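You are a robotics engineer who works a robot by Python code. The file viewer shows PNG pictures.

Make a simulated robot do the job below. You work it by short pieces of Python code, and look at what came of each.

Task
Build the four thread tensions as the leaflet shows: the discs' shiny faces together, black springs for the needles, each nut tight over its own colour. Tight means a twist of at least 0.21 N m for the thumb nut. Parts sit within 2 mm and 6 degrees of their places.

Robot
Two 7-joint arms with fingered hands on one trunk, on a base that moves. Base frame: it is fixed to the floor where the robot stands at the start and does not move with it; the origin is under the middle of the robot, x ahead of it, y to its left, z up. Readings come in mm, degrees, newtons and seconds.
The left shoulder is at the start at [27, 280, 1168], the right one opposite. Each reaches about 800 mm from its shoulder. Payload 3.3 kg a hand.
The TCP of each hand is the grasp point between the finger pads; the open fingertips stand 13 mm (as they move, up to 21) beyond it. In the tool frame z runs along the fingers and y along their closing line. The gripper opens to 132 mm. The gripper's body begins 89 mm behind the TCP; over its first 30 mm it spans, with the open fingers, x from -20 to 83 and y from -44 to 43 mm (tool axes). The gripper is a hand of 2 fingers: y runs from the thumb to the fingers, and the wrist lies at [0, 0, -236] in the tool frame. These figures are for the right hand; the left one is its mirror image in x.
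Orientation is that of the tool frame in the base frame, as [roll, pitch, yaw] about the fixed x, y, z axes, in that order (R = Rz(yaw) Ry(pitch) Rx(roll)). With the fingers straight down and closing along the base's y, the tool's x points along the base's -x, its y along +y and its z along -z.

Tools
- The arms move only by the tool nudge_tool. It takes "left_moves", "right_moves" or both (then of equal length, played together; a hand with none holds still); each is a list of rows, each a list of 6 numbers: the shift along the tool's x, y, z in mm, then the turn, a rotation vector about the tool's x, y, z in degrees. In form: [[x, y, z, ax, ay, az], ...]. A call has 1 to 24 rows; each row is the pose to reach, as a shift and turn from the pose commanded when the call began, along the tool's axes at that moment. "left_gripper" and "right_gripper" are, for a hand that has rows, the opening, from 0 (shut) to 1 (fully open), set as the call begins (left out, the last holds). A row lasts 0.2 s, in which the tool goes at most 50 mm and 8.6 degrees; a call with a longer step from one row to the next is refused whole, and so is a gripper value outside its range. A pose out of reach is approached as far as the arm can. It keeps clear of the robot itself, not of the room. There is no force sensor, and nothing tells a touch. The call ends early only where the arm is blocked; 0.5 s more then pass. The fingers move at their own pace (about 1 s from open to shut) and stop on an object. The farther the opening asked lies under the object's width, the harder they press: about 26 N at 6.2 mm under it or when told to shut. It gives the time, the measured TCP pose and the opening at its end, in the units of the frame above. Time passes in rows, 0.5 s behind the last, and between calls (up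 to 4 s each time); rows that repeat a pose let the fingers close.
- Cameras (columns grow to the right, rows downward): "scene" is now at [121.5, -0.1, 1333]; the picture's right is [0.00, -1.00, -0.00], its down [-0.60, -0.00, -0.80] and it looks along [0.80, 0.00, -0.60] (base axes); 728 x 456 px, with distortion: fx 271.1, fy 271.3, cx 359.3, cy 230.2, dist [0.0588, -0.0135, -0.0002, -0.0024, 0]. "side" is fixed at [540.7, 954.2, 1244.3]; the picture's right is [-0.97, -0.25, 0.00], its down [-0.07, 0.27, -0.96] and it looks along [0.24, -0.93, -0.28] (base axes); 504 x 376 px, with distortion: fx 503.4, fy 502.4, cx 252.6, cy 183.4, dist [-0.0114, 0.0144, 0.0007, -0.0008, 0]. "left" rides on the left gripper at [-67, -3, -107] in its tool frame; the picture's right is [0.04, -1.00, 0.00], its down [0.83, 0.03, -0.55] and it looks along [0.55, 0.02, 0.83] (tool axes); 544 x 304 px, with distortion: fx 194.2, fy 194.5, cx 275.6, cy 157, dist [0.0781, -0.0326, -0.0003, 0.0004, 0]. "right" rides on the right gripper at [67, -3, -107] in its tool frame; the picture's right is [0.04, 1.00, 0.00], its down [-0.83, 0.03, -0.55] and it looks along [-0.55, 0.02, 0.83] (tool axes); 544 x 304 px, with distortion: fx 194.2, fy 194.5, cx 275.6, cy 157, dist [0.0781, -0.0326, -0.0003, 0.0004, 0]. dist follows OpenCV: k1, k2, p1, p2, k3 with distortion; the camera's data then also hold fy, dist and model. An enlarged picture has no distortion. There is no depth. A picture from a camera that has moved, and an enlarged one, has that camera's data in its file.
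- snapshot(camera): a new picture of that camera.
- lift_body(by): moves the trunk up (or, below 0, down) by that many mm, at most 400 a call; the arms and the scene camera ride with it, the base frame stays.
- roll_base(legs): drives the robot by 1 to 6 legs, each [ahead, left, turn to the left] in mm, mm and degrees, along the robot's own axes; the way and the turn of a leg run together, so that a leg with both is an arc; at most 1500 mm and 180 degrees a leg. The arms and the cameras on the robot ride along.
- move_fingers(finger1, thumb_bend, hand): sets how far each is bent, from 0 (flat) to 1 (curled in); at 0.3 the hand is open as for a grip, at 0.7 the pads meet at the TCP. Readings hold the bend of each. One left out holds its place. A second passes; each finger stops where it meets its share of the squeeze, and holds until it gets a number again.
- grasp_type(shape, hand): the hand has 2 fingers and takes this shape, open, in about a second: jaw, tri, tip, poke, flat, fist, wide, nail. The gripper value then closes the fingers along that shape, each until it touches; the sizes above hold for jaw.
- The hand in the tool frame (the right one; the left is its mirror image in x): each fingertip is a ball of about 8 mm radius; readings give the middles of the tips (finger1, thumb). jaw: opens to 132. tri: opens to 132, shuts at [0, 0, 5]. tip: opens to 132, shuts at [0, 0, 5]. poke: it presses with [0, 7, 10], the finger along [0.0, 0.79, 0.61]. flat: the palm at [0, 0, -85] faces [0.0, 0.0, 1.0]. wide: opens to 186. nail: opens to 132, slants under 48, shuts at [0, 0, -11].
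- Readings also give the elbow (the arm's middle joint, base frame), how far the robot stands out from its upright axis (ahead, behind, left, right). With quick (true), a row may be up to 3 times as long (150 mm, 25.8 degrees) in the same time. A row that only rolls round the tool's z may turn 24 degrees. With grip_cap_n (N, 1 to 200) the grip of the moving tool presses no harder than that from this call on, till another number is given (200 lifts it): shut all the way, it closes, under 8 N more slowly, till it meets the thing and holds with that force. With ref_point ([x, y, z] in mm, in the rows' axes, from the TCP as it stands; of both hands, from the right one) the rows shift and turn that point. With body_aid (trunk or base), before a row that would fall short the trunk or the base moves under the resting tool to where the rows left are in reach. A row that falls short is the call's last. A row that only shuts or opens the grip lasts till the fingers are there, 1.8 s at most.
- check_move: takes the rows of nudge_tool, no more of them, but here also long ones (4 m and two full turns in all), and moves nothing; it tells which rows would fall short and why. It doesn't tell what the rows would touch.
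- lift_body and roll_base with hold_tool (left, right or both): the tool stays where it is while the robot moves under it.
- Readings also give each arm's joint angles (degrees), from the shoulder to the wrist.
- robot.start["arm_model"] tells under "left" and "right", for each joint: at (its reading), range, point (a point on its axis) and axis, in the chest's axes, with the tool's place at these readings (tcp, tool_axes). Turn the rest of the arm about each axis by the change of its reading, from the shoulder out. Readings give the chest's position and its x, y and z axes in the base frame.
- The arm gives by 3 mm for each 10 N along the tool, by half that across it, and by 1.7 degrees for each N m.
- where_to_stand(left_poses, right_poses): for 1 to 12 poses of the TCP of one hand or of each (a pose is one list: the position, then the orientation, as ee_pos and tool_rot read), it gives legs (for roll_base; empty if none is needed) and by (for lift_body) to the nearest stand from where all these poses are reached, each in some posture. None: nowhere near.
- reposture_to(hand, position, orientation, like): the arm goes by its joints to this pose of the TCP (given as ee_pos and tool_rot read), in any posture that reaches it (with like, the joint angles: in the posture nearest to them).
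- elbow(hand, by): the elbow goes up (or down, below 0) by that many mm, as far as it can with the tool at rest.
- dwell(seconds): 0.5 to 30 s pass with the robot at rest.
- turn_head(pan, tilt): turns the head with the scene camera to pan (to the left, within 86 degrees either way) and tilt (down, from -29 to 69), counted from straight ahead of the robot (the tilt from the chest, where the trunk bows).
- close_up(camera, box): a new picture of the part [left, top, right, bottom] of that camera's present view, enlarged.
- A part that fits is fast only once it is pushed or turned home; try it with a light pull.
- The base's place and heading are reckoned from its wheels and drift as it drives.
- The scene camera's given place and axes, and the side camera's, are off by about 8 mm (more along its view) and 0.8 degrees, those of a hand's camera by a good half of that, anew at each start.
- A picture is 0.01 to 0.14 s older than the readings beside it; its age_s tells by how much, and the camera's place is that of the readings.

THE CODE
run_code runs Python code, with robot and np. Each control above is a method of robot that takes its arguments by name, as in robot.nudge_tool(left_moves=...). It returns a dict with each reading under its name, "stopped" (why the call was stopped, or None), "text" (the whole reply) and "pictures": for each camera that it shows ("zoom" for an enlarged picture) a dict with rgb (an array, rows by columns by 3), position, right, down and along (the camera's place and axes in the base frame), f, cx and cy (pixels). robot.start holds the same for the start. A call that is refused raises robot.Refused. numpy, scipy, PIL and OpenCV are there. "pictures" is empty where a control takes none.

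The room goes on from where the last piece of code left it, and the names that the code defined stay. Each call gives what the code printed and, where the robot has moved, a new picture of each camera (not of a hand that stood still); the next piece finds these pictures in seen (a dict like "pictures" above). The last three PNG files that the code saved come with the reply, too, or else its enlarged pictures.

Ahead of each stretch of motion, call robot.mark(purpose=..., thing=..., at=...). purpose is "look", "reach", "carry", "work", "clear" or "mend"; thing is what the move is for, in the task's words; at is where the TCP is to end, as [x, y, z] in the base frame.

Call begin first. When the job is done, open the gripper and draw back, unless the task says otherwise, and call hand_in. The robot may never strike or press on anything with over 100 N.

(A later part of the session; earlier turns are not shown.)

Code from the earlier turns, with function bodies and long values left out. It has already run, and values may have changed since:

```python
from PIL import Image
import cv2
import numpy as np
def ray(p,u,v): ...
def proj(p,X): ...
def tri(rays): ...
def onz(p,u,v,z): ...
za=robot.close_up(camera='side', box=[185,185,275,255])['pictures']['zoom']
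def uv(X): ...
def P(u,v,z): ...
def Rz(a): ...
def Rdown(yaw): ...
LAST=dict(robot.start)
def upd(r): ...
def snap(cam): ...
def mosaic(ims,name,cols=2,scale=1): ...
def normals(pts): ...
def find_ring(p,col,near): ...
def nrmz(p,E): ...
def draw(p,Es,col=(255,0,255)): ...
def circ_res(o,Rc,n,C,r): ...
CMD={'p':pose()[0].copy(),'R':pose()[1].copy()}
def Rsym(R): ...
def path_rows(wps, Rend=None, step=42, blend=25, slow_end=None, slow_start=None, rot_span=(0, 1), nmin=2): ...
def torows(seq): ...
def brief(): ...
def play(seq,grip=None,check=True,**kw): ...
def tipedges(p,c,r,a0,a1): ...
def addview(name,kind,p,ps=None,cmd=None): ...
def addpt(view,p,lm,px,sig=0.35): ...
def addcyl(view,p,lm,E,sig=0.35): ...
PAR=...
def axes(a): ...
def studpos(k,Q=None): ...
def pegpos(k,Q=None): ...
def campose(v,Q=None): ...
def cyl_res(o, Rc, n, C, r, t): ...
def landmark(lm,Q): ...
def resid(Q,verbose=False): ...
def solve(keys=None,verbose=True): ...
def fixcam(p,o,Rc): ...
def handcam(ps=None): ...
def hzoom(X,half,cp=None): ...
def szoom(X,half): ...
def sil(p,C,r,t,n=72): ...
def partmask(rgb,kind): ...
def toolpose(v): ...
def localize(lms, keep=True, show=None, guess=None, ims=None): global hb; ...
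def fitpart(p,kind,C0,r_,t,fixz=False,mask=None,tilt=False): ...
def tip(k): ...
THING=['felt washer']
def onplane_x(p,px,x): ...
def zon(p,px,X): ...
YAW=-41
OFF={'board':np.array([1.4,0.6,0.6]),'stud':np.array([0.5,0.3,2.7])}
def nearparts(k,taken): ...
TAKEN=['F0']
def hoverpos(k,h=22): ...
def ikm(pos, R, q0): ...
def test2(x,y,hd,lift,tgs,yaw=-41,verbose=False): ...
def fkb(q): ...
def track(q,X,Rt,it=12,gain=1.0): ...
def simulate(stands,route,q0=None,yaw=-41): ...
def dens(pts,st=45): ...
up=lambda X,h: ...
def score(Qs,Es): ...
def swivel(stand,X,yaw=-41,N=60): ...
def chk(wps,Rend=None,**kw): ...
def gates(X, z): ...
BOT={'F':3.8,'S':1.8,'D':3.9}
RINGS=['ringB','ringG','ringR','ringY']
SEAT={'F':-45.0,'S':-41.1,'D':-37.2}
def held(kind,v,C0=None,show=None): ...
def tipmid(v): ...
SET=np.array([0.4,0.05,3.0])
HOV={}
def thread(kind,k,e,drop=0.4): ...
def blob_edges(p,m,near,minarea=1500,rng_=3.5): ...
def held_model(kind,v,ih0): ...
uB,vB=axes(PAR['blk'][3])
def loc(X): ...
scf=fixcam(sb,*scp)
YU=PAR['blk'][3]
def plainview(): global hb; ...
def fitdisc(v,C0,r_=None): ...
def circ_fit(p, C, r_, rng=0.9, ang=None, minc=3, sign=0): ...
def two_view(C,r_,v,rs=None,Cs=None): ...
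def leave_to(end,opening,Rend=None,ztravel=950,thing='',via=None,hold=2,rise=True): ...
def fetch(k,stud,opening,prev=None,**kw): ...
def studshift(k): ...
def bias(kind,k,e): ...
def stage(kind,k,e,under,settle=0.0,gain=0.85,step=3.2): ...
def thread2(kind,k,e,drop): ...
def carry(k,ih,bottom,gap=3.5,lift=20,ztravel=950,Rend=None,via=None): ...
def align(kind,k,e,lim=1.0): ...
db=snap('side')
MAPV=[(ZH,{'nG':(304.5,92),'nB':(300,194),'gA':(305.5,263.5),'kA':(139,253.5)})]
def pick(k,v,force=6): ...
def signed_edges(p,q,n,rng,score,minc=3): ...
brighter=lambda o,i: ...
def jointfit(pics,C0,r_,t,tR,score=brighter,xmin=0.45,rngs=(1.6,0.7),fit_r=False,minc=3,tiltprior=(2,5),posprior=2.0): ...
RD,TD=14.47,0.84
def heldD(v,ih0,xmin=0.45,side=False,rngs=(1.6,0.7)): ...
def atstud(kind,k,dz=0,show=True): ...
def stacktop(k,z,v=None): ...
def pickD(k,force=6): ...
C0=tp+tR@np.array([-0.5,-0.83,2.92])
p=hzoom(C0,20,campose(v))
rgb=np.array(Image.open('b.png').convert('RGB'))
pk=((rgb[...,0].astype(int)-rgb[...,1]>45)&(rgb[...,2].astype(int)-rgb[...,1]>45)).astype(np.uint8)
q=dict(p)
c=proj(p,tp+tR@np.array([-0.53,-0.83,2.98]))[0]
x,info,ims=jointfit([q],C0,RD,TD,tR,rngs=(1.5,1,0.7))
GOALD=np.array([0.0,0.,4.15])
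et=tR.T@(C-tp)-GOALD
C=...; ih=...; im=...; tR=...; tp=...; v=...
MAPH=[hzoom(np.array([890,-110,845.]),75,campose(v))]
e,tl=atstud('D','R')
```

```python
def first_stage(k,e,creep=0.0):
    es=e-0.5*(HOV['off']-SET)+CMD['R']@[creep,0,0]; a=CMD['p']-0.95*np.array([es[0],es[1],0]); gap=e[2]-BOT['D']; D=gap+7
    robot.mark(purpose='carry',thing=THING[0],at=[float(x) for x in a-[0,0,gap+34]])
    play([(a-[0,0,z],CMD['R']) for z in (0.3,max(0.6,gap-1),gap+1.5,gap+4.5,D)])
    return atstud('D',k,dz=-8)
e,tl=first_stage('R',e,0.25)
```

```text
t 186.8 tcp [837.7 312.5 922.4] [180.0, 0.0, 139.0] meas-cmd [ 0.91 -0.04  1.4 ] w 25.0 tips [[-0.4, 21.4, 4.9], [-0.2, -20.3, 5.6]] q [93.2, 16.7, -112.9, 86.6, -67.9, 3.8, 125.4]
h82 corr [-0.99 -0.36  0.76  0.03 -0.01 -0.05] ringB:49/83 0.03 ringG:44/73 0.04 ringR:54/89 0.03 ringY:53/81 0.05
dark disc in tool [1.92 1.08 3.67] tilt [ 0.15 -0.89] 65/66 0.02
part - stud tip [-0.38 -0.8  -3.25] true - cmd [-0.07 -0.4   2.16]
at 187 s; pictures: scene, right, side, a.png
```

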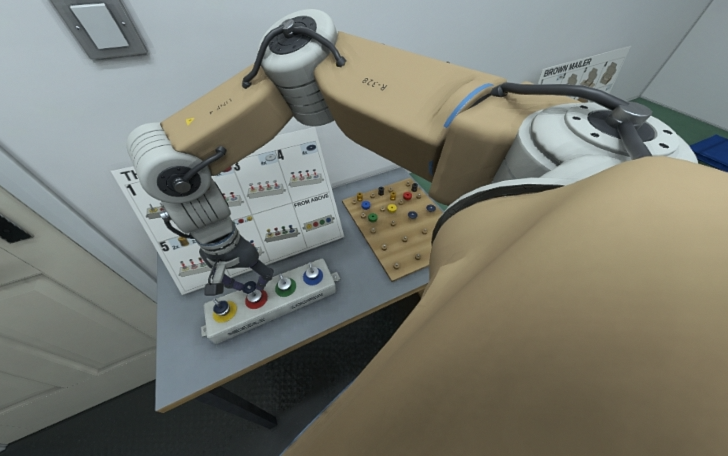

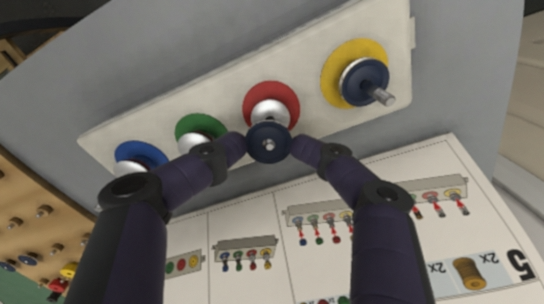

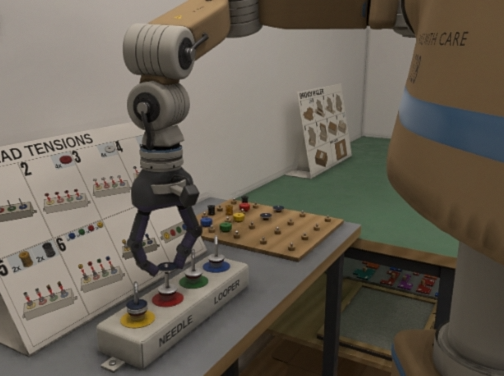

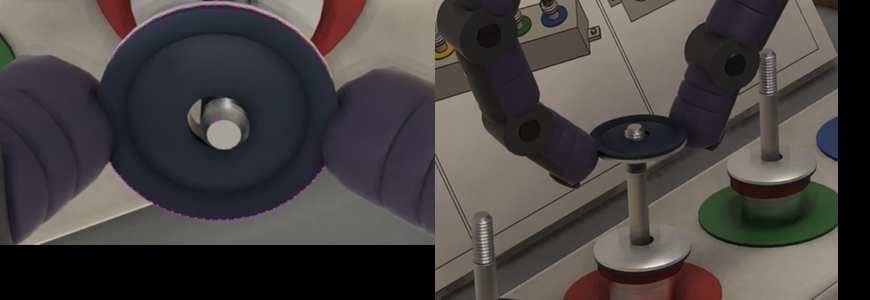

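```python
SEAT['D']=-37.3
def rest(k,e,drop=3.0):
    e,tl=stage('D',k,e,-17.5,0,0.7,step=3.5)
    assert abs(e[2]-BOT['D']+17.5)<1.6 and np.hypot(e[0],e[1])<1.2 and abs(tl).max()<6, 'stop and look'
    e,tl=stage('D',k,e,SEAT['D']+drop,gain=0.55,step=4.5)
    mosaic([hzoom(tip(k)+e,20,campose(HOV['v'])),szoom(tip(k)+[0,0,-28],24)],'a.png',scale=0.8)
rest('R',e)
```

```text
t 188.1 tcp [839.3 312.5 912.2] [179.9, 0.0, 139.0] meas-cmd [ 2.24 -0.6   1.55] w 25.0 tips [[-0.4, 21.4, 4.9], [-0.2, -20.3, 5.6]] q [93.6, 15.8, -115.6, 86.1, -65.4, 4.5, 125.8]
h83 corr [-2.18  0.95  1.4  -0.03  0.01 -0.04] ringB:47/78 0.03 ringG:42/77 0.03 ringR:53/85 0.05 ringY:51/77 0.06
dark disc in tool [1.81 1.04 3.76] tilt [ 0.05 -0.6 ] 65/66 0.02
part - stud tip [  0.08   0.41 -12.9 ] true - cmd [0.06 0.35 2.95]
   -> [  0.08   0.41 -12.9 ] underside -16.8
t 189.3 tcp [837.9 313.6 894.8] [180.0, 0.0, 139.0] meas-cmd [0.88 0.73 1.66] w 25.0 tips [[-0.4, 21.4, 4.9], [-0.2, -20.3, 5.6]] q [91.2, 15.1, -116.3, 83.8, -64.0, 3.3, 124.6]
h84 corr [-0.39 -0.28  1.1   0.01 -0.   -0.06] ringB:53/89 0.03 ringG:47/78 0.03 ringR:51/84 0.04 ringY:50/76 0.07
dark disc in tool [1.88 1.07 3.84] tilt [ 0.21 -1.27] 61/66 0.04
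part - stud tip [  0.43   0.35 -30.68] true - cmd [0.49 0.45 2.75]
   -> [  0.43   0.35 -30.68] underside -34.6
at 189 s; pictures: scene, right, side, a.png
```

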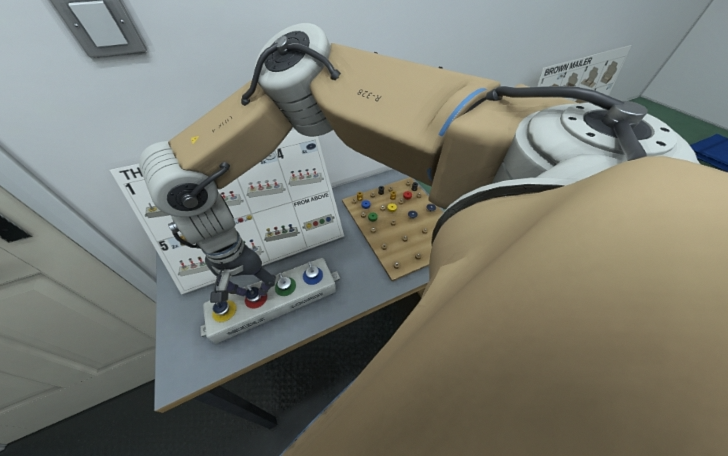

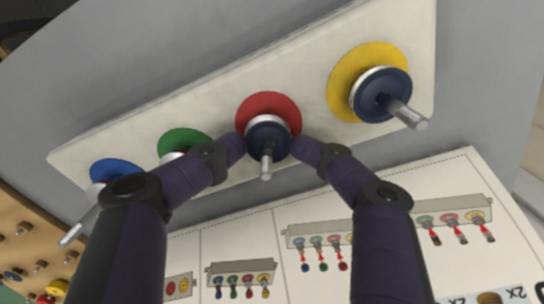

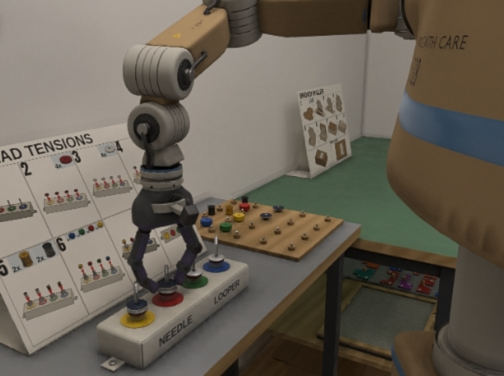

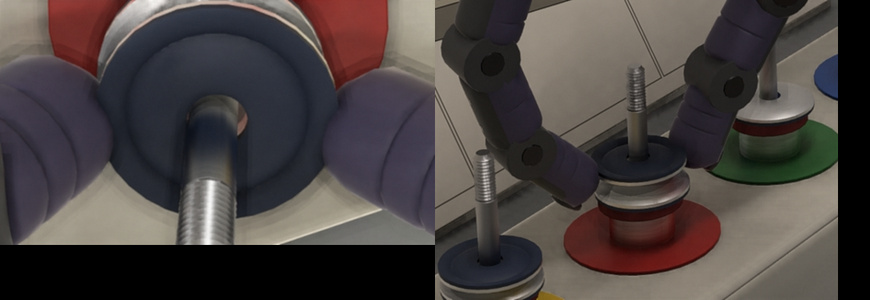

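```python
GOALD=np.array([-0.4,0.,4.1]); OFF['board']=np.array([1.5,0.3,0.3])
def pickD(k,force=6):
    v=plainview(); tp,tR=toolpose(v); C0=landmark('part'+k,PAR)[0]; tpe=CMD['p']+OFF['board']
    MAPH.append(hzoom(np.array([880,-160,845.]),75,campose(v)))
    C,tl,im=heldD(v,CMD['R'].T@(C0-tpe),xmin=0,rngs=(3,1.5,0.7)); ih=tR.T@(C-tp); d=CMD['R']@(ih-GOALD); assert np.hypot(d[0],d[1])<4 and 17<-d[2]<27
    d[:2]*=0.55; a=CMD['p']+[d[0],d[1],0]
    robot.mark(purpose='reach',thing=THING[0],at=[float(x) for x in CMD['p']+d])
    play([(a+[0,0,d[2]*s],CMD['R']) for s in (0.25,0.55,0.8,0.95,1)])
    for _ in range(2):
        v=plainview(); tp,tR=toolpose(v); C,tl,im=heldD(v,GOALD,xmin=0,rngs=(2.5,1.2,0.7)); et=tR.T@(C-tp)-GOALD
        if abs(et[0])<0.75 and abs(et[1])<2.2 and abs(et[2])<0.65: break
        play([(CMD['p']+0.8*CMD['R']@et,CMD['R'])]*2)
    play([(CMD['p'],CMD['R'])],grip=0,grip_cap_n=force); TAKEN.append(k)
    v=plainview(); tp,tR=toolpose(v); C,tl,im=heldD(v,GOALD,rngs=(2.2,1.2,0.7)); HOV['ih']=tR.T@(C-tp)
    return HOV['ih'],tl,im
def fetchD(k,stud,prev):
    leave_to(hoverpos(k),45,Rend=Rdown(YU),thing=THING[0]); ims=stacktop(prev,-33.4)
    ih,tl,im=pickD(k); mosaic(ims+[im],'b.png',scale=0.7); tz=np.mean(LAST['right_fingertips'],0)[2]
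    assert abs(ih[0]+0.4)<1.3 and 0.1<tz-ih[2]<2.1 and abs(tl).max()<4, 'look at the pinch'
    carry(stud,ih+[0.5*(ih[0]+0.4),0,0],ih[2]+BOT['D']+0.4,Rend=Rdown(YAW),gap=4)
    return atstud('D',stud)
e,tl=fetchD('D2','G','R')
```

```text
t 194.4 tcp [ 789.5 -160.1  867.1] [179.9, 0.0, 164.2] meas-cmd [ 0.93  0.41 -1.04] w 45.4 tips [[-0.4, 31.5, 4.5], [-0.7, -30.3, 4.6]] q [90.8, 82.6, -124.0, 77.9, -56.8, 6.7, 27.4]
upper disc on R [ -0.18  -0.52 -33.72] tilt [ 0.13 -0.33] 84/85 0.03
dark disc in tool [-0.51 -1.57 26.09] tilt [-0.54 -1.13] 76/86 0.08
t 195.6 tcp [ 790.4 -160.2  844.8] [179.9, 0.0, 164.2] meas-cmd [ 2.    1.15 -1.35] w 45.4 tips [[-0.4, 31.5, 4.5], [-0.7, -30.3, 4.6]] q [85.9, 80.1, -125.2, 75.6, -51.0, 8.4, 28.8]
dark disc in tool [-0.64 -1.26  4.85] tilt [-0.22 -0.33] 81/87 0.05
t 196.1 tcp [ 789.9 -161.7  845.6] [179.8, 0.0, 164.3] meas-cmd [1.6  0.68 0.06] w 45.4 tips [[-0.4, 31.5, 4.5], [-0.7, -30.3, 4.6]] q [85.6, 80.0, -125.2, 75.2, -50.7, 8.7, 28.6]
dark disc in tool [-0.16 -0.69  3.84] tilt [-0.32 -0.27] 81/86 0.05
t 197.6 tcp [ 790.  -161.8  845.7] [179.8, 0.0, 164.3] meas-cmd [1.7  0.58 0.16] w 26.4 tips [[0.6, 21.3, 5.2], [-0.2, -19.9, 3.6]] q [85.6, 80.0, -125.2, 75.2, -50.7, 8.6, 28.6]
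dark disc in tool [0.24 0.14 3.36] tilt [-0.26 -0.47] 62/62 0.05
t 202.2 tcp [819.1 252.2 933.8] [179.7, -0.2, 138.9] meas-cmd [0.81 0.9  2.4 ] w 25.4 tips [[0.6, 21.3, 5.2], [-0.2, -19.9, 3.6]] q [96.5, 29.1, -114.6, 102.0, -67.4, 0.7, 127.2]
h89 corr [-0.38 -0.54 -0.01 -0.02  0.01 -0.06] ringB:53/85 0.04 ringG:51/76 0.04 ringR:55/87 0.04 ringY:53/76 0.07
dark disc in tool [0.52 0.64 3.83] tilt [ 0.81 -0.02] 65/65 0.03 58/58 0.04
part - stud tip [0.44 0.74 7.22] true - cmd [0.42 0.35 2.39]
at 202 s; pictures: scene, right, side, b.png, a.png
```

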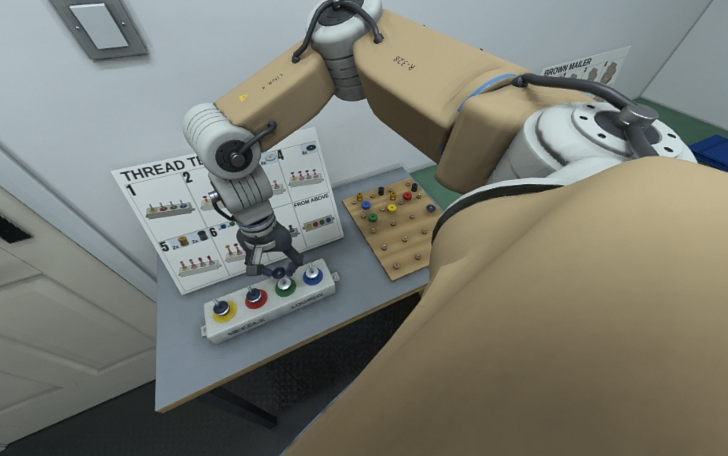

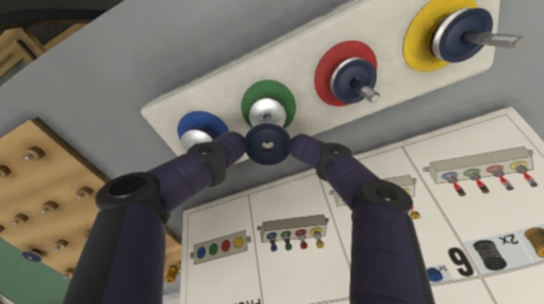

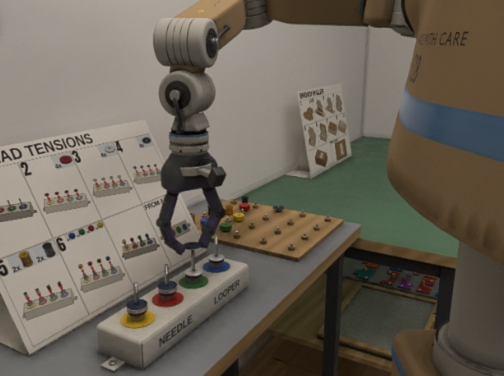

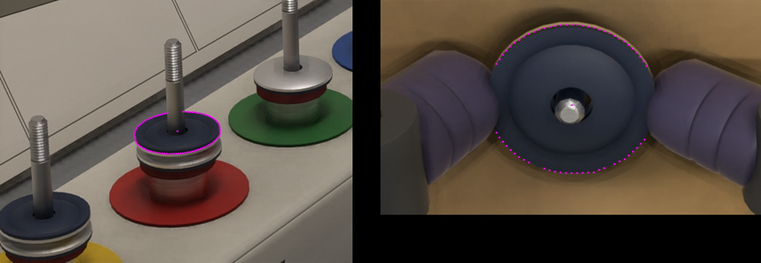

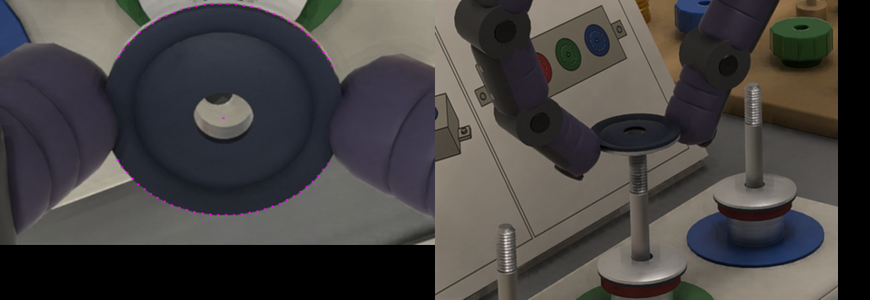

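```python
def first_stage(k,e,creep=0.0):
    es=e-0.5*(HOV['off']-SET)+CMD['R']@[creep,0,0]; a=CMD['p']-0.8*np.array([es[0],es[1],0]); gap=e[2]-BOT['D']; D=gap+7
    robot.mark(purpose='carry',thing=THING[0],at=[float(x) for x in a-[0,0,gap+34]])
    play([(a-[0,0,z],CMD['R']) for z in (0.3,max(0.6,gap-1),gap+1.5,gap+4.5,D)])
    return atstud('D',k,dz=-8)
e,tl=first_stage('G',e); assert e[2]<-2 and np.hypot(e[0],e[1])<1.1 and abs(tl).max()<5
rest('G',e)
```

```text
t 203.4 tcp [819.2 251.8 921.7] [179.7, -0.3, 138.8] meas-cmd [1.25 0.97 0.62] w 25.4 tips [[0.6, 21.3, 5.2], [-0.2, -19.9, 3.6]] q [94.9, 28.8, -115.1, 100.9, -66.5, -0.4, 126.5]
h90 corr [-0.43 -1.06  1.59 -0.08  0.02 -0.02] ringB:51/84 0.04 ringG:55/79 0.04 ringR:53/84 0.04 ringY:57/83 0.06
dark disc in tool [0.41 0.67 4.09] tilt [ 0.65 -0.06] 65/65 0.02
part - stud tip [ 0.59 -0.22 -3.54] true - cmd [ 0.82 -0.09  2.21]
t 204.7 tcp [818.8 250.7 911.8] [179.7, -0.3, 138.9] meas-cmd [ 1.26 -0.28  0.78] w 25.5 tips [[0.6, 21.3, 5.2], [-0.2, -19.9, 3.6]] q [93.4, 28.5, -115.4, 99.9, -65.5, -1.5, 125.9]
h91 corr [-0.66  0.38  1.46 -0.06  0.01 -0.06] ringB:48/79 0.03 ringG:53/77 0.04 ringR:53/84 0.04 ringY:54/81 0.07
dark disc in tool [0.41 0.62 4.13] tilt [ 0.65 -0.25] 65/65 0.03
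part - stud tip [ -0.07   0.08 -13.61] true - cmd [0.61 0.1  2.24]
   -> [ -0.07   0.08 -13.61] underside -17.5
t 205.9 tcp [818.8 251.5 895.4] [179.8, -0.3, 138.9] meas-cmd [1.22 0.56 1.18] w 25.5 tips [[0.6, 21.3, 5.2], [-0.2, -19.9, 3.6]] q [91.1, 27.9, -116.1, 97.8, -64.0, -2.8, 124.5]
h92 corr [-0.21 -0.12  1.19 -0.04  0.   -0.1 ] ringB:47/79 0.03 ringG:50/78 0.04 ringR:52/77 0.05 ringY:38/69 0.05
dark disc in tool [0.44 0.61 4.08] tilt [ 0.71 -0.24] 58/64 0.03
part - stud tip [  0.35   0.39 -30.23] true - cmd [1.01 0.44 2.37]
   -> [  0.35   0.39 -30.23] underside -34.1
at 206 s; pictures: scene, right, side, a.png
```

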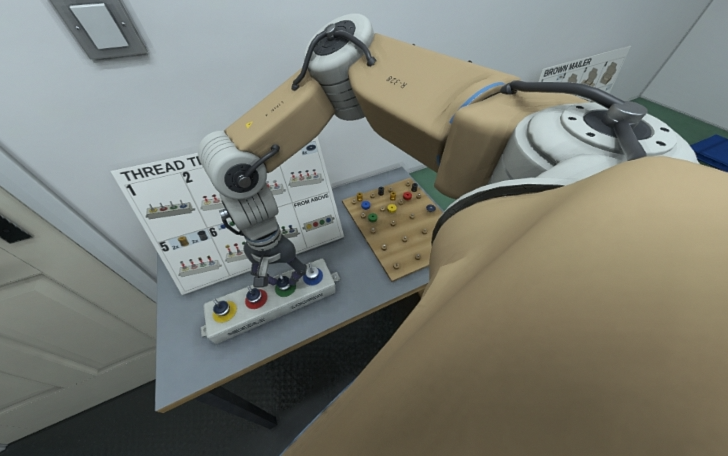

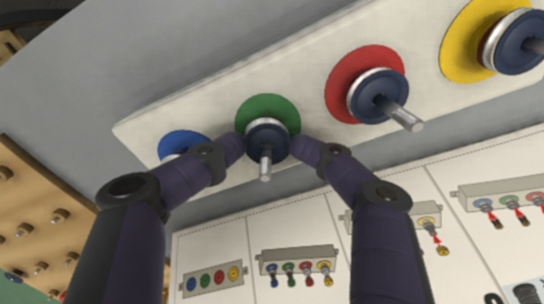

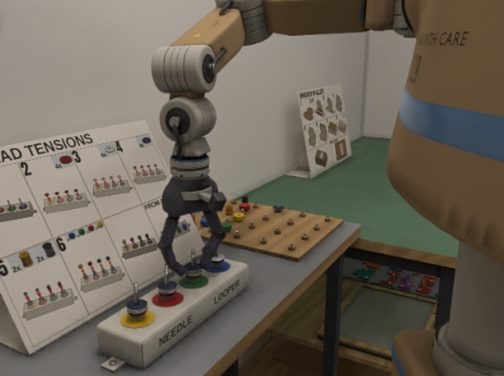

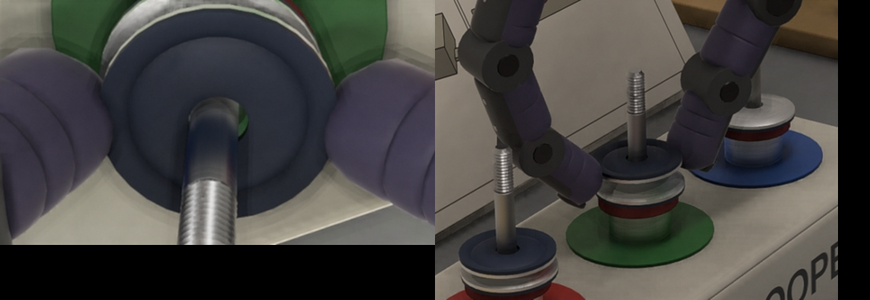

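```python
GOALD=np.array([-0.5,0.,4.2]); OFF['board']=np.array([2.0,1.2,0.5])
e,tl=fetchD('D3','B','G')
```

```text
t 210.9 tcp [ 770.9 -224.1  865.8] [179.6, 0.0, 163.8] meas-cmd [ 1.04  0.4  -2.14] w 45.2 tips [[-0.1, 30.7, 5.2], [0.0, -31.4, 6.0]] q [88.6, 83.9, -126.2, 64.4, -54.5, 15.6, 15.8]
upper disc on G [  0.03  -0.2  -33.64] tilt [ 0.11 -0.3 ] 84/85 0.04
dark disc in tool [-0.51 -0.36 25.03] tilt [ 0.02 -0.8 ] 82/86 0.05
t 212.2 tcp [ 771.3 -224.5  846.7] [179.6, 0.0, 163.8] meas-cmd [ 1.49  0.19 -0.41] w 45.2 tips [[-0.1, 30.7, 5.2], [0.0, -31.4, 6.0]] q [82.8, 81.3, -127.4, 62.4, -47.9, 18.4, 18.9]
dark disc in tool [-0.03 -1.03  4.54] tilt [-0.01 -0.31] 86/88 0.05
t 213.5 tcp [ 771.2 -224.6  846.8] [179.6, 0.0, 163.8] meas-cmd [ 1.39  0.09 -0.31] w 25.0 tips [[-0.1, 20.6, 5.0], [0.5, -21.0, 4.8]] q [82.9, 81.3, -127.4, 62.5, -47.9, 18.3, 18.9]
dark disc in tool [ 0.16 -0.86  4.11] tilt [-0.51 -0.49] 64/64 0.05
t 217.9 tcp [801.7 189.  932.2] [179.9, 0.0, 138.9] meas-cmd [1.28 0.58 0.05] w 24.6 tips [[-0.1, 20.6, 5.0], [-0.3, -20.2, 3.8]] q [97.3, 41.8, -114.8, 112.5, -69.3, -3.0, 124.3]
h96 corr [-0.25  0.1   1.08 -0.   -0.01 -0.01] ringB:51/78 0.03 ringG:54/81 0.04 ringR:54/74 0.04
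dark disc in tool [0.1  0.04 3.77] tilt [ 0.46 -0.69] 65/65 0.03 54/54 0.05
part - stud tip [1.15 0.7  6.77] true - cmd [1.03 0.68 1.14]
at 218 s; pictures: scene, right, side, b.png, a.png
```

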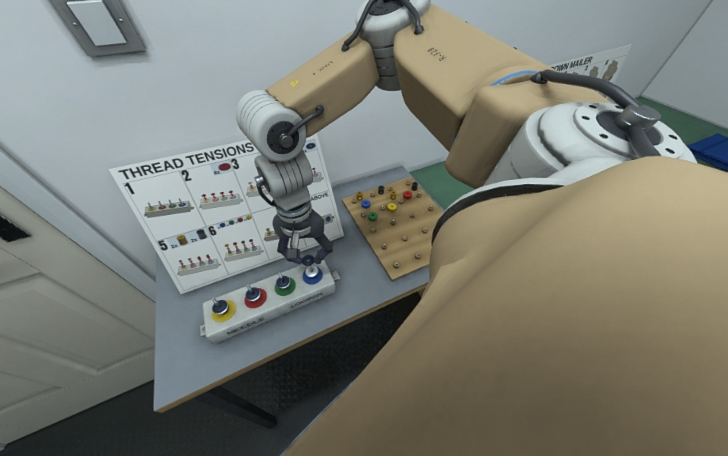

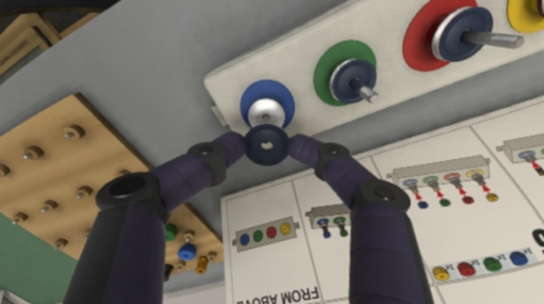

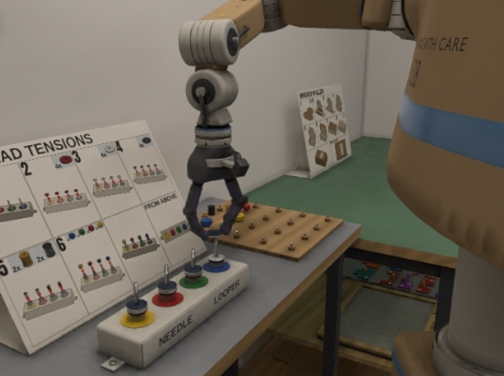

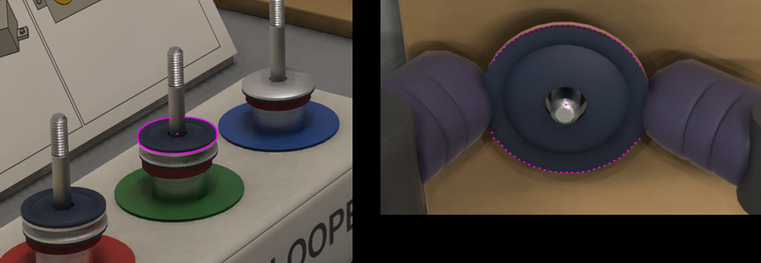

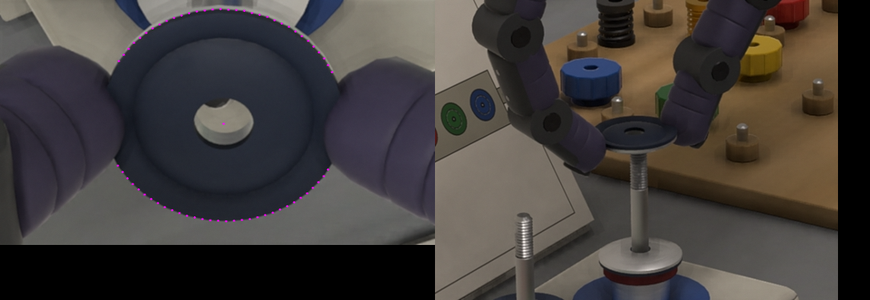

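```python
SET=np.array([0.85,0.7,2.3])
e,tl=first_stage('B',e); assert e[2]<-2 and np.hypot(e[0],e[1])<1.1 and abs(tl).max()<5
rest('B',e)
mosaic([MAPH[0],MAPH[1],MAPH[2]],'b.png',cols=1,scale=1.6)
```

```text
t 219.3 tcp [801.8 188.3 923.1] [179.9, 0.0, 138.9] meas-cmd [2.22 0.45 0.82] w 24.6 tips [[-0.1, 20.6, 5.0], [-0.3, -20.2, 3.8]] q [95.9, 41.7, -115.1, 111.8, -68.4, -4.1, 123.8]
h97 corr [-1.15 -0.03  1.02 -0.02 -0.01 -0.01] ringB:54/79 0.03 ringG:52/80 0.04 ringR:58/75 0.04
dark disc in tool [-0.09  0.04  4.12] tilt [ 0.29 -1.17] 65/65 0.02
part - stud tip [ 0.49 -0.26 -2.74] true - cmd [1.07 0.42 1.84]
t 220.4 tcp [801.4 188.7 912.7] [179.9, 0.0, 138.9] meas-cmd [2.17 0.67 1.28] w 24.6 tips [[-0.1, 20.6, 5.0], [-0.3, -20.2, 3.8]] q [94.2, 41.4, -115.4, 110.8, -67.3, -5.4, 123.0]
h98 corr [-1.24 -0.51  0.66 -0.   -0.01 -0.03] ringB:54/81 0.04 ringG:52/78 0.04 ringR:56/71 0.04
dark disc in tool [-0.13  0.05  4.19] tilt [ 0.3  -1.25] 65/65 0.03
part - stud tip [  0.03  -0.36 -13.57] true - cmd [0.92 0.15 1.94]
   -> [  0.03  -0.36 -13.57] underside -17.5
t 221.7 tcp [799.9 188.7 895.4] [179.9, 0.0, 138.9] meas-cmd [0.68 0.47 0.81] w 24.6 tips [[-0.1, 20.6, 5.0], [-0.3, -20.2, 3.8]] q [91.6, 40.7, -116.0, 108.7, -65.6, -7.2, 121.6]
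h99 corr [-0.05 -0.15  0.9  -0.03 -0.   -0.01] ringB:49/76 0.03 ringG:50/68 0.05 ringR:43/56 0.03
dark disc in tool [-0.13  0.09  4.2 ] tilt [ 0.34 -1.34] 62/64 0.04
part - stud tip [ -0.25   0.03 -30.65] true - cmd [0.63 0.32 1.71]
   -> [ -0.25   0.03 -30.65] underside -34.5
at 222 s; pictures: scene, right, side, a.png, b.png
```

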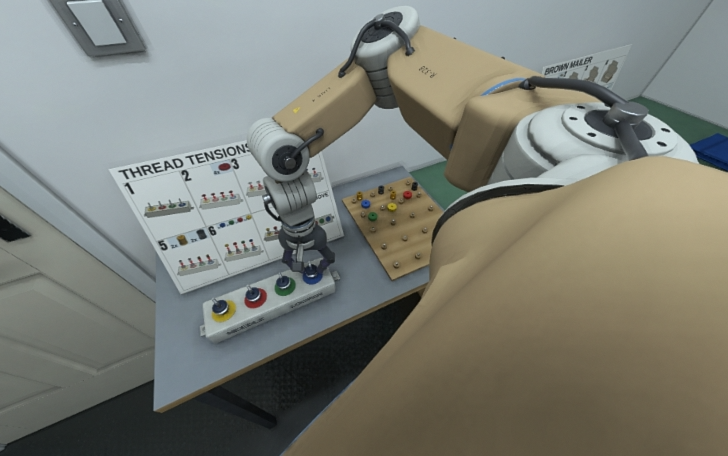

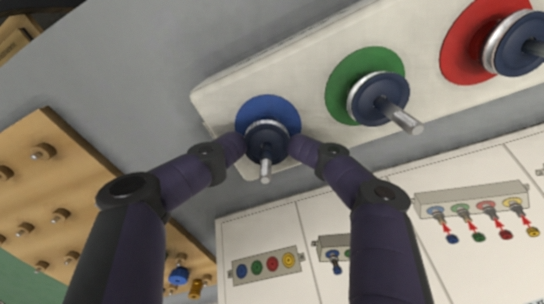

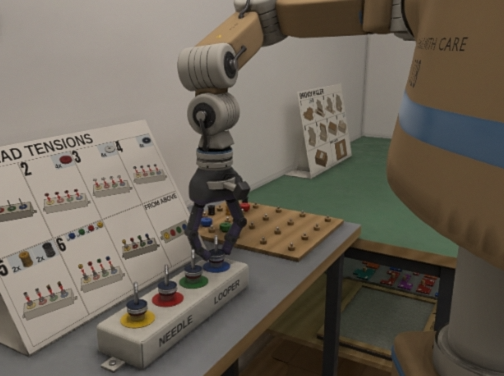

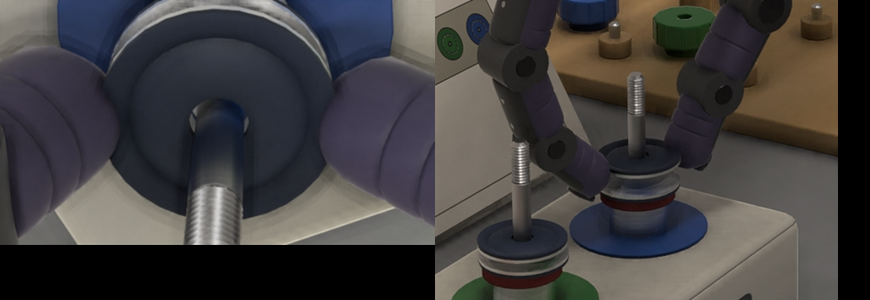

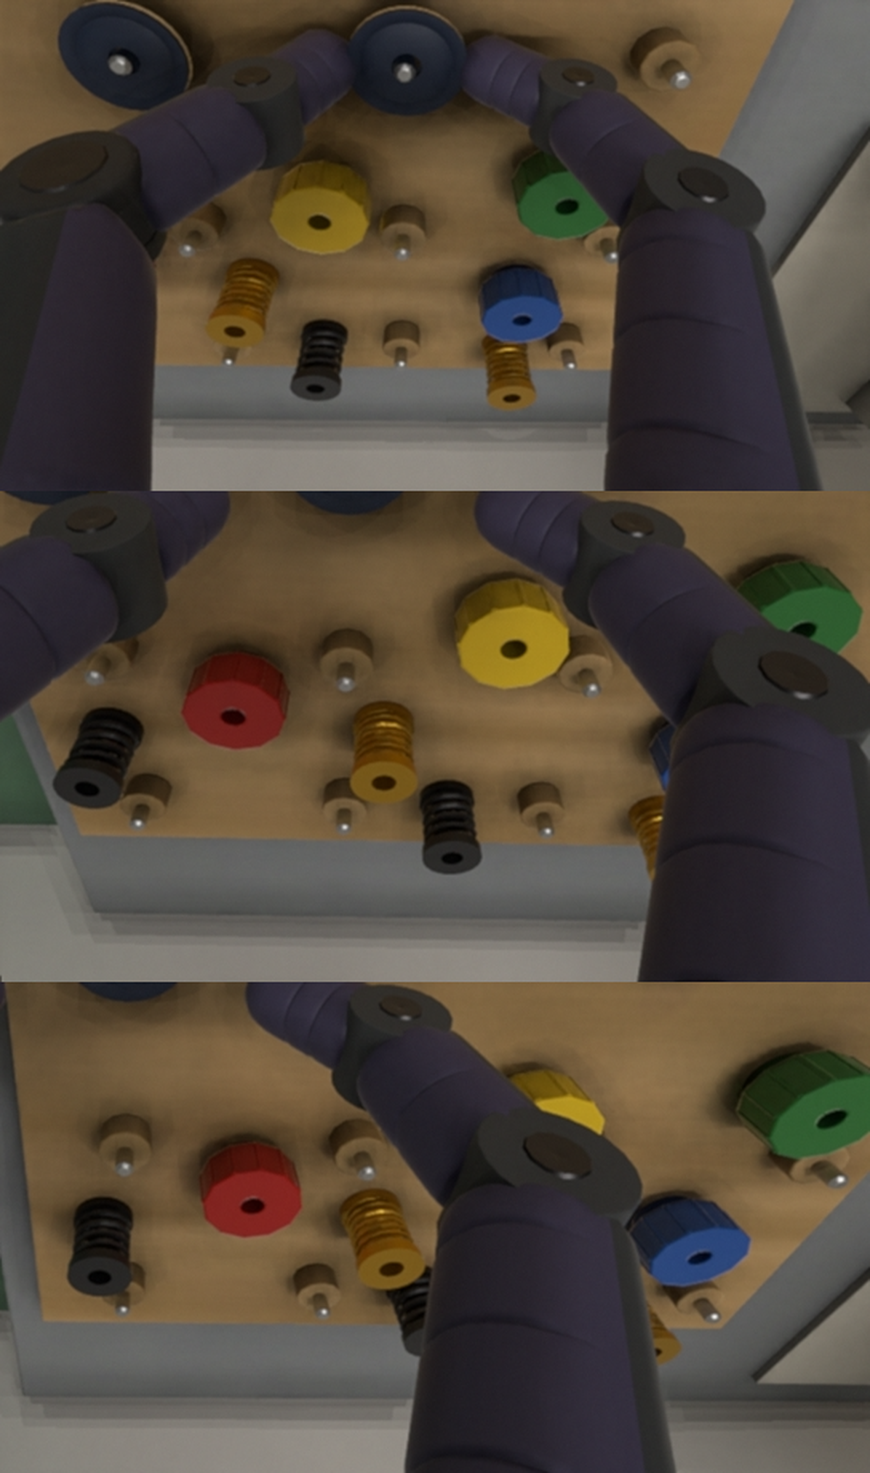

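```python
zaf=fixcam(za,*campose('sd0'))
MAPV+= [(MAPH[0],{k:(x/1.6,y/1.6) for k,(x,y) in {'nY':(319,222),'nG':(567,207),'nB':(522,320),'gB':(234,331),'kA':(315,388),'gA':(511,398)}.items()}),
 (MAPH[1],{k:(x/1.6,y/1.6) for k,(x,y) in {'nR':(233,225),'nY':(513,157),'gB':(383,291),'kA':(451,366),'kB':(87,298)}.items()}),
 (MAPH[2],{k:(x/1.6,y/1.6) for k,(x,y) in {'nR':(252,224),'kB':(99,295),'gB':(391,287),'nB':(700,275),'nG':(832,136)}.items()}),
 (zaf,{'nG':(228,211),'nB':(124,185),'nR':(329,105),'nY':(298,159),'kA':(151,111),'kB':(331,62),'gB':(247,111),'gA':(45,153)})]
OBJ={}; ub,vb=axes(PAR['brd'][3]); F0=pegpos('F0')
def bl(X): return np.array([(X-F0)@ub,(X-F0)@vb,X[2]])
for k in ['gA','gB','kA','kB','nY','nR','nG','nB']:
    X,err=tri([ray(p,*d[k]) for p,d in MAPV if k in d]); OBJ[k]=X; print(k,X,bl(X),np.round(err,1))
PEGS=[F0-ub*PAR['brd'][4]*i+vb*PAR['brd'][5]*j for i in range(4) for j in range(5)]
print([np.round(bl(p)[:2]) for p in PEGS if bl(p)[1]>150])
print([bl(onz(MAPH[1],x/1.6,y/1.6,844.8)) for x,y in [(346,190),(590,195),(139,330),(344,333),(545,336)]])
print('wall/table back',bl(onz(MAPH[1],300/1.6,425/1.6,821)), 'leaflet corner',bl(tri([ray(fixcam(db,*campose('sd0')),206,251),ray(scf,343,236)])[0]))
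# shape of spring and nut from the side
db=snap('side'); Zs=[szoom(OBJ[k]-[0,0,10],18) for k in ('gB','nR')]
mosaic([p['rgb'][94:282,126:378] for p in Zs],'a.png',scale=2.6)
for p,k in zip(Zs,('gB','nR')): print(k,(proj(p,[OBJ[k]-[0,0,z] for z in (0,10,20)])-[126,94])*2.6, 'px/mm',2.6*p['f']/np.linalg.norm(OBJ[k]-p['position']))
```

```text
gA [953.24 -95.26 852.86] [-23.69 270.24 852.86] [0.7 0.9 0.7]
gB [ 885.51 -177.12  851.52] [-121.12  227.86  851.52] [0.1 0.6 0.4 0.8]
kA [ 928.34 -165.43  851.65] [-98.01 265.77 851.65] [0.9 0.4 1.  0.7]
kB [ 867.53 -259.18  851.66] [-204.95  233.35  851.66] [0.3 0.5 0.7]
nY [ 849.44 -134.94  845.76] [-90.61 181.51 845.76] [0.1 0.9 0.9]
nR [ 855.67 -211.82  845.69] [-162.75  208.81  845.69] [0.6 0.4 1. ]
nG [860.8  -64.96 845.88] [-20.22 173.01 845.88] [0.6 0.4 0.9 0.5]
nB [913.43 -84.74 845.74] [-24.63 229.06 845.74] [0.6 0.3 0.8 0.4]
[array([  0., 197.]), array([  0., 263.]), array([-66., 197.]), array([-66., 263.]), array([-131.,  197.]), array([-131.,  263.]), array([-197.,  197.]), array([-197.,  263.])]
[array([-132.5 ,  194.43,  844.8 ]), array([-68.31, 193.94, 844.8 ]), array([-196.66,  258.66,  844.8 ]), array([-132.42,  258.11,  844.8 ]), array([-68.5 , 257.58, 844.8 ])]
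wall/table back [-151.67  364.9   821.  ] leaflet corner [ 82.07 156.11 824.31]
gB [[323.37 178.02]
 [323.94 240.43]
 [324.51 302.56]] px/mm 6.571883894476327
nR [[329.29 177.17]
 [329.32 238.34]
 [329.34 299.25]] px/mm 6.444149983253786
at 222 s; pictures: a.png
```

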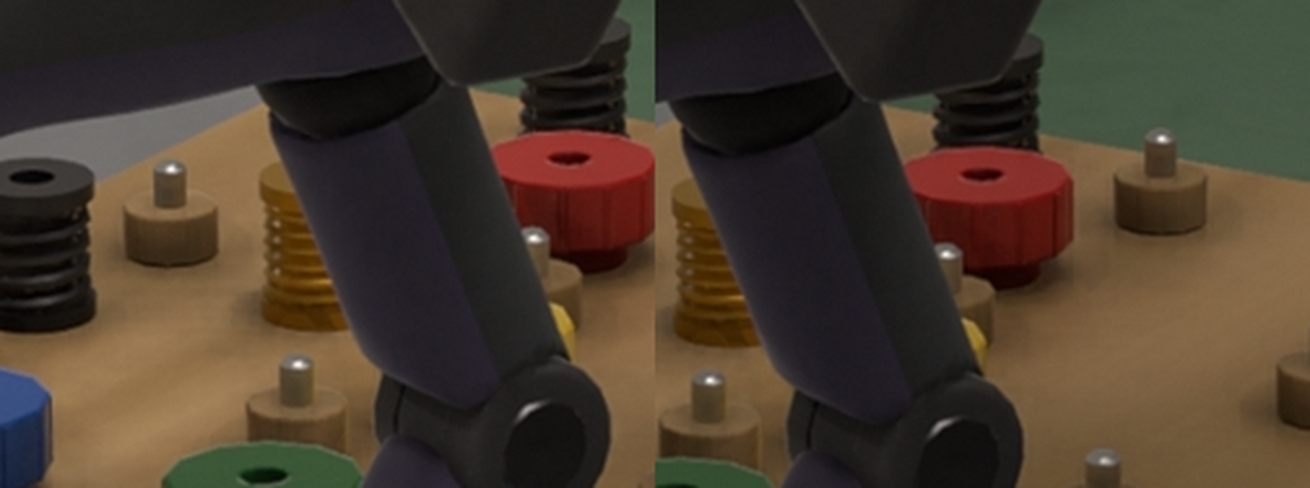

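```python
sdp=fixcam(db,*campose('sd0')); c=np.array([395.5,381.8]); fw=Rz(14.4)[:2,0]; lf=Rz(14.4)[:2,1]
for n,px in {'column':(393,350),'neck':(450,320),'belly':(387,190),'belly low':(440,258)}.items():
    o,d=ray(sdp,*px); 
    for l in (-110,0,110):
        t=(l-(o[:2]-c)@lf)/(d[:2]@lf); X=o+d*t; print(n,l,'fwd %.0f z %.0f'%((X[:2]-c)@fw,X[2]),end='; ')
    print()
print('table edge v',[uv(onz(sdp,*px,821))[1] for px in [(361,226),(300,288),(215,370)]])
gS=tip('B')-uB*85+vB*35+[0,0,35]; mS=np.array([870,10,915.])
def tour(k,stud,zg=3): 
    X=OBJ[k]-[0,0,zg]; return [mS,up(X,45),X,up(X,45),mS,gS,up(tip('B'),45),up(tip(stud),45),up(tip(stud),-12),up(tip(stud),45),up(tip('B'),45),gS]
routeB=dens([up(tip('B'),30),gS]+tour('kB','R')+tour('kA','Y')+tour('gA','G'),60)
stands=[];meta=[]
for hd in (14.4,7,0):
  for su in (170,200,230,260):
    for sv in (490,515,540,565):
      for lift in (40,70,100,130):
        c=P(su,sv,0)-Rz(hd)@np.array([22,-280,0]); cu,cv,_=uv(c); ph=np.radians(hd+15)
        leg=(698-cu)*np.sin(ph)+(634-cv)*np.cos(ph)-255-28; col=606-cv-135*(np.cos(ph)+np.sin(ph))
        if leg>25 and col>25: stands.append([c[0],c[1],hd,lift]); meta.append((hd,su,sv,lift,round(leg),round(col)))
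Qs,Es,Ps=simulate(stands,routeB,yaw=-30); sc_,jump=score(Qs,Es)
for i in np.argsort(-(sc_-0.3*np.clip(jump-14,0,None)))[:14]: print(meta[i],np.round(stands[i]),'margin %.0f jump %.0f'%(sc_[i],jump[i]),'J2',np.round([Qs[:,i,1].min(),Qs[:,i,1].max()]),'J4',np.round([Qs[:,i,3].min(),Qs[:,i,3].max()]),'J5 %.0f'%Qs[:,i,4].min())
```

```text
column -110 fwd 83 z 820; column 0 fwd 119 z 895; column 110 fwd 156 z 970; 
neck -110 fwd 7 z 868; neck 0 fwd 57 z 934; neck 110 fwd 106 z 1001; 
belly -110 fwd 110 z 1058; belly 0 fwd 141 z 1090; belly 110 fwd 173 z 1123; 
belly low -110 fwd 31 z 962; belly low 0 fwd 76 z 1012; belly low 110 fwd 122 z 1062; 
table edge v [np.float64(599.5533169104858), np.float64(599.5809962115513), np.float64(604.4624359825473)]
(14.4, 200, 515, 130, 87, 64) [458. 326.  14. 130.] margin 14 jump 17 J2 [-8. 82.] J4 [ 53. 130.] J5 -70
(14.4, 200, 490, 130, 109, 89) [434. 332.  14. 130.] margin 13 jump 20 J2 [-8. 77.] J4 [ 38. 124.] J5 -70
(14.4, 230, 515, 130, 72, 64) [466. 355.  14. 130.] margin 13 jump 20 J2 [-2. 84.] J4 [ 44. 133.] J5 -71
(14.4, 200, 540, 130, 65, 39) [482. 319.  14. 130.] margin 11 jump 16 J2 [-9. 87.] J4 [ 65. 136.] J5 -71
(14.4, 200, 490, 100, 109, 89) [434. 332.  14. 100.] margin 10 jump 19 J2 [-7. 79.] J4 [ 45. 126.] J5 -74
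(14.4, 200, 515, 100, 87, 64) [458. 326.  14. 100.] margin 9 jump 16 J2 [-8. 84.] J4 [ 58. 133.] J5 -75
(7, 200, 490, 70, 59, 66) [469. 342.   7.  70.] margin 9 jump 19 J2 [-14.  72.] J4 [ 49. 128.] J5 -75
(7, 200, 515, 100, 36, 41) [493. 335.   7. 100.] margin 8 jump 16 J2 [-15.  77.] J4 [ 58. 133.] J5 -73
(7, 200, 490, 100, 59, 66) [469. 342.   7. 100.] margin 8 jump 19 J2 [-15.  71.] J4 [ 44. 126.] J5 -72
(7, 200, 515, 130, 36, 41) [493. 335.   7. 130.] margin 8 jump 17 J2 [-15.  75.] J4 [ 53. 130.] J5 -69
(14.4, 170, 515, 100, 102, 64) [451. 297.  14. 100.] margin 8 jump 19 J2 [-15.  82.] J4 [ 60. 129.] J5 -74
(14.4, 170, 540, 100, 80, 39) [475. 290.  14. 100.] margin 8 jump 18 J2 [-15.  88.] J4 [ 65. 135.] J5 -76
(14.4, 230, 540, 130, 51, 39) [490. 348.  14. 130.] margin 7 jump 17 J2 [-3. 89.] J4 [ 57. 138.] J5 -72
(14.4, 230, 515, 100, 72, 64) [466. 355.  14. 100.] margin 8 jump 20 J2 [-2. 86.] J4 [ 49. 136.] J5 -76
at 222 s; pictures: none, as the robot has not moved
```

```python
robot.mark(purpose='clear',thing=THING[0],at=[float(x) for x in np.r_[CMD['p'][:2],952]])
play([(CMD['p'].copy(),CMD['R'])]*2+path_rows([np.r_[CMD['p'][:2],952]],slow_start=(9,2)),grip=40/132)
v=localize(RINGS); stacktop('B',-33.4,v); true0=toolpose(v); xy0=np.array(LAST['robot x, y, heading'])
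THING[0]='gold spring'
robot.mark(purpose='reach',thing='stand for the springs and nuts',at=[float(x) for x in CMD['p']+[64,-52,0]])
r=upd(robot.roll_base(legs=[[50,-66,0]])); xy1=np.array(LAST['robot x, y, heading']); print(xy0,xy1)
dR=Rz(xy1[2]-xy0[2]); CMD['p']=dR@(CMD['p']-np.r_[xy0[:2],0])+np.r_[xy1[:2],0]; CMD['R']=dR@CMD['R']; brief()
```

```text
t 224.0 tcp [799.5 186.8 954.2] [179.8, 0.0, 138.9] meas-cmd [ 0.28 -1.43  2.2 ] w 39.4 tips [[-0.5, 28.5, 6.2], [0.3, -28.4, 4.4]] q [100.4, 42.8, -113.6, 115.0, -71.5, -0.6, 126.0]
h100 corr [ 0.1   0.78 -0.79  0.   -0.02 -0.07] ringB:50/80 0.03 ringG:48/77 0.04 ringR:56/80 0.04
upper disc on B [ -0.4   -0.2  -33.41] tilt [ 0.2  -0.24] 83/84 0.05 49/61 0.10
[395.5 381.8  14.4] [465.9 332.4  14.1]
t 225.6 tcp [866.2 136.5 953.4] [179.9, 0.0, 138.9] meas-cmd [-2.4  -0.22  1.4 ] w 39.4 tips [[-0.5, 28.5, 6.2], [0.3, -28.4, 4.4]] q [100.4, 42.7, -113.6, 115.0, -71.5, -0.6, 126.0]
at 226 s; pictures: scene, right, left, side, 997_zoom.png, 998_zoom.png, 999_zoom.png
```

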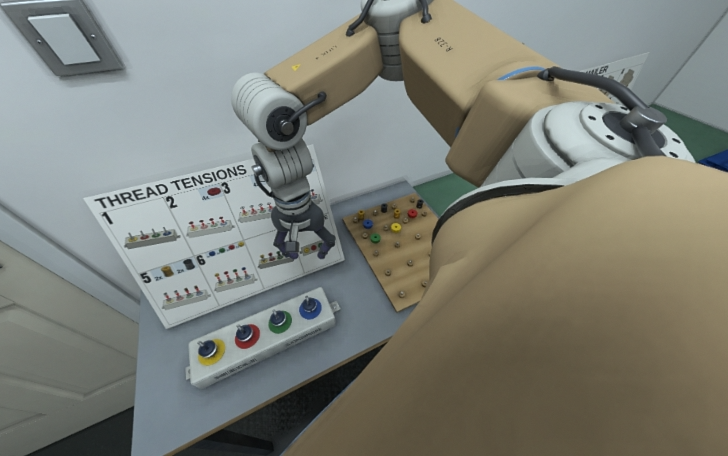

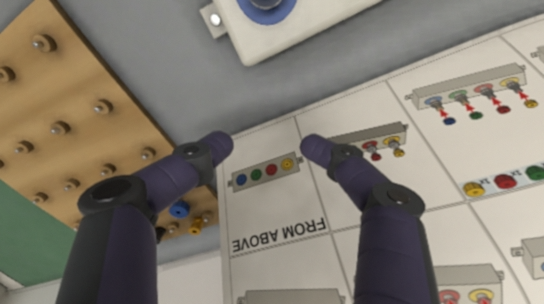

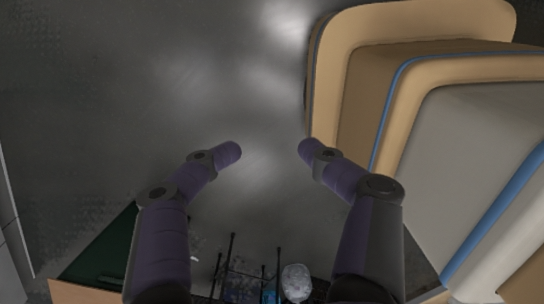

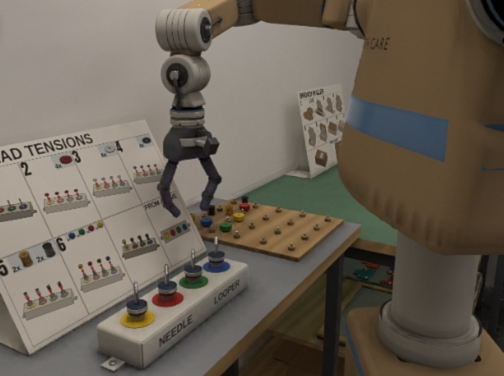

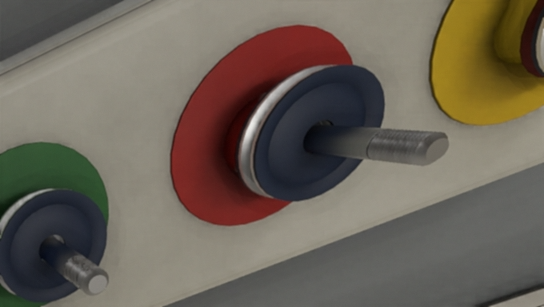

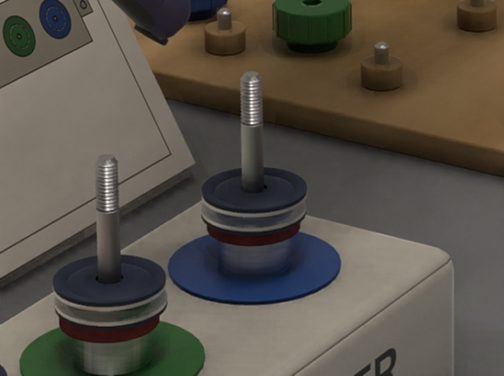

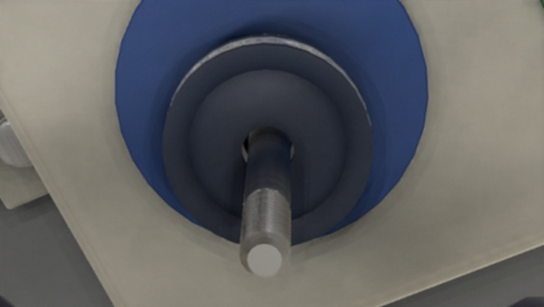

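```python
v=plainview(); ks=['F0','F1','S0','S1','D0','S2']; PZ={k:hzoom(pegpos(k),14,campose(v)) for k in ks}
mosaic([draw(p,[proj(p,pegpos(k))]) for k,p in PZ.items()],'a.png')
for k,p in PZ.items(): print(k,proj(p,pegpos(k)),p['f'])
```

```text
F0 [[282.36 171.8 ]] 1092.3
F1 [[108.75 149.15]] 1182.6
S0 [[273.13 154.3 ]] 1256.1
S1 [[286.88 154.91]] 1227.8
D0 [[267.22 153.24]] 1237.5
S2 [[187.52 154.37]] 1280.8
at 226 s; pictures: a.png
```

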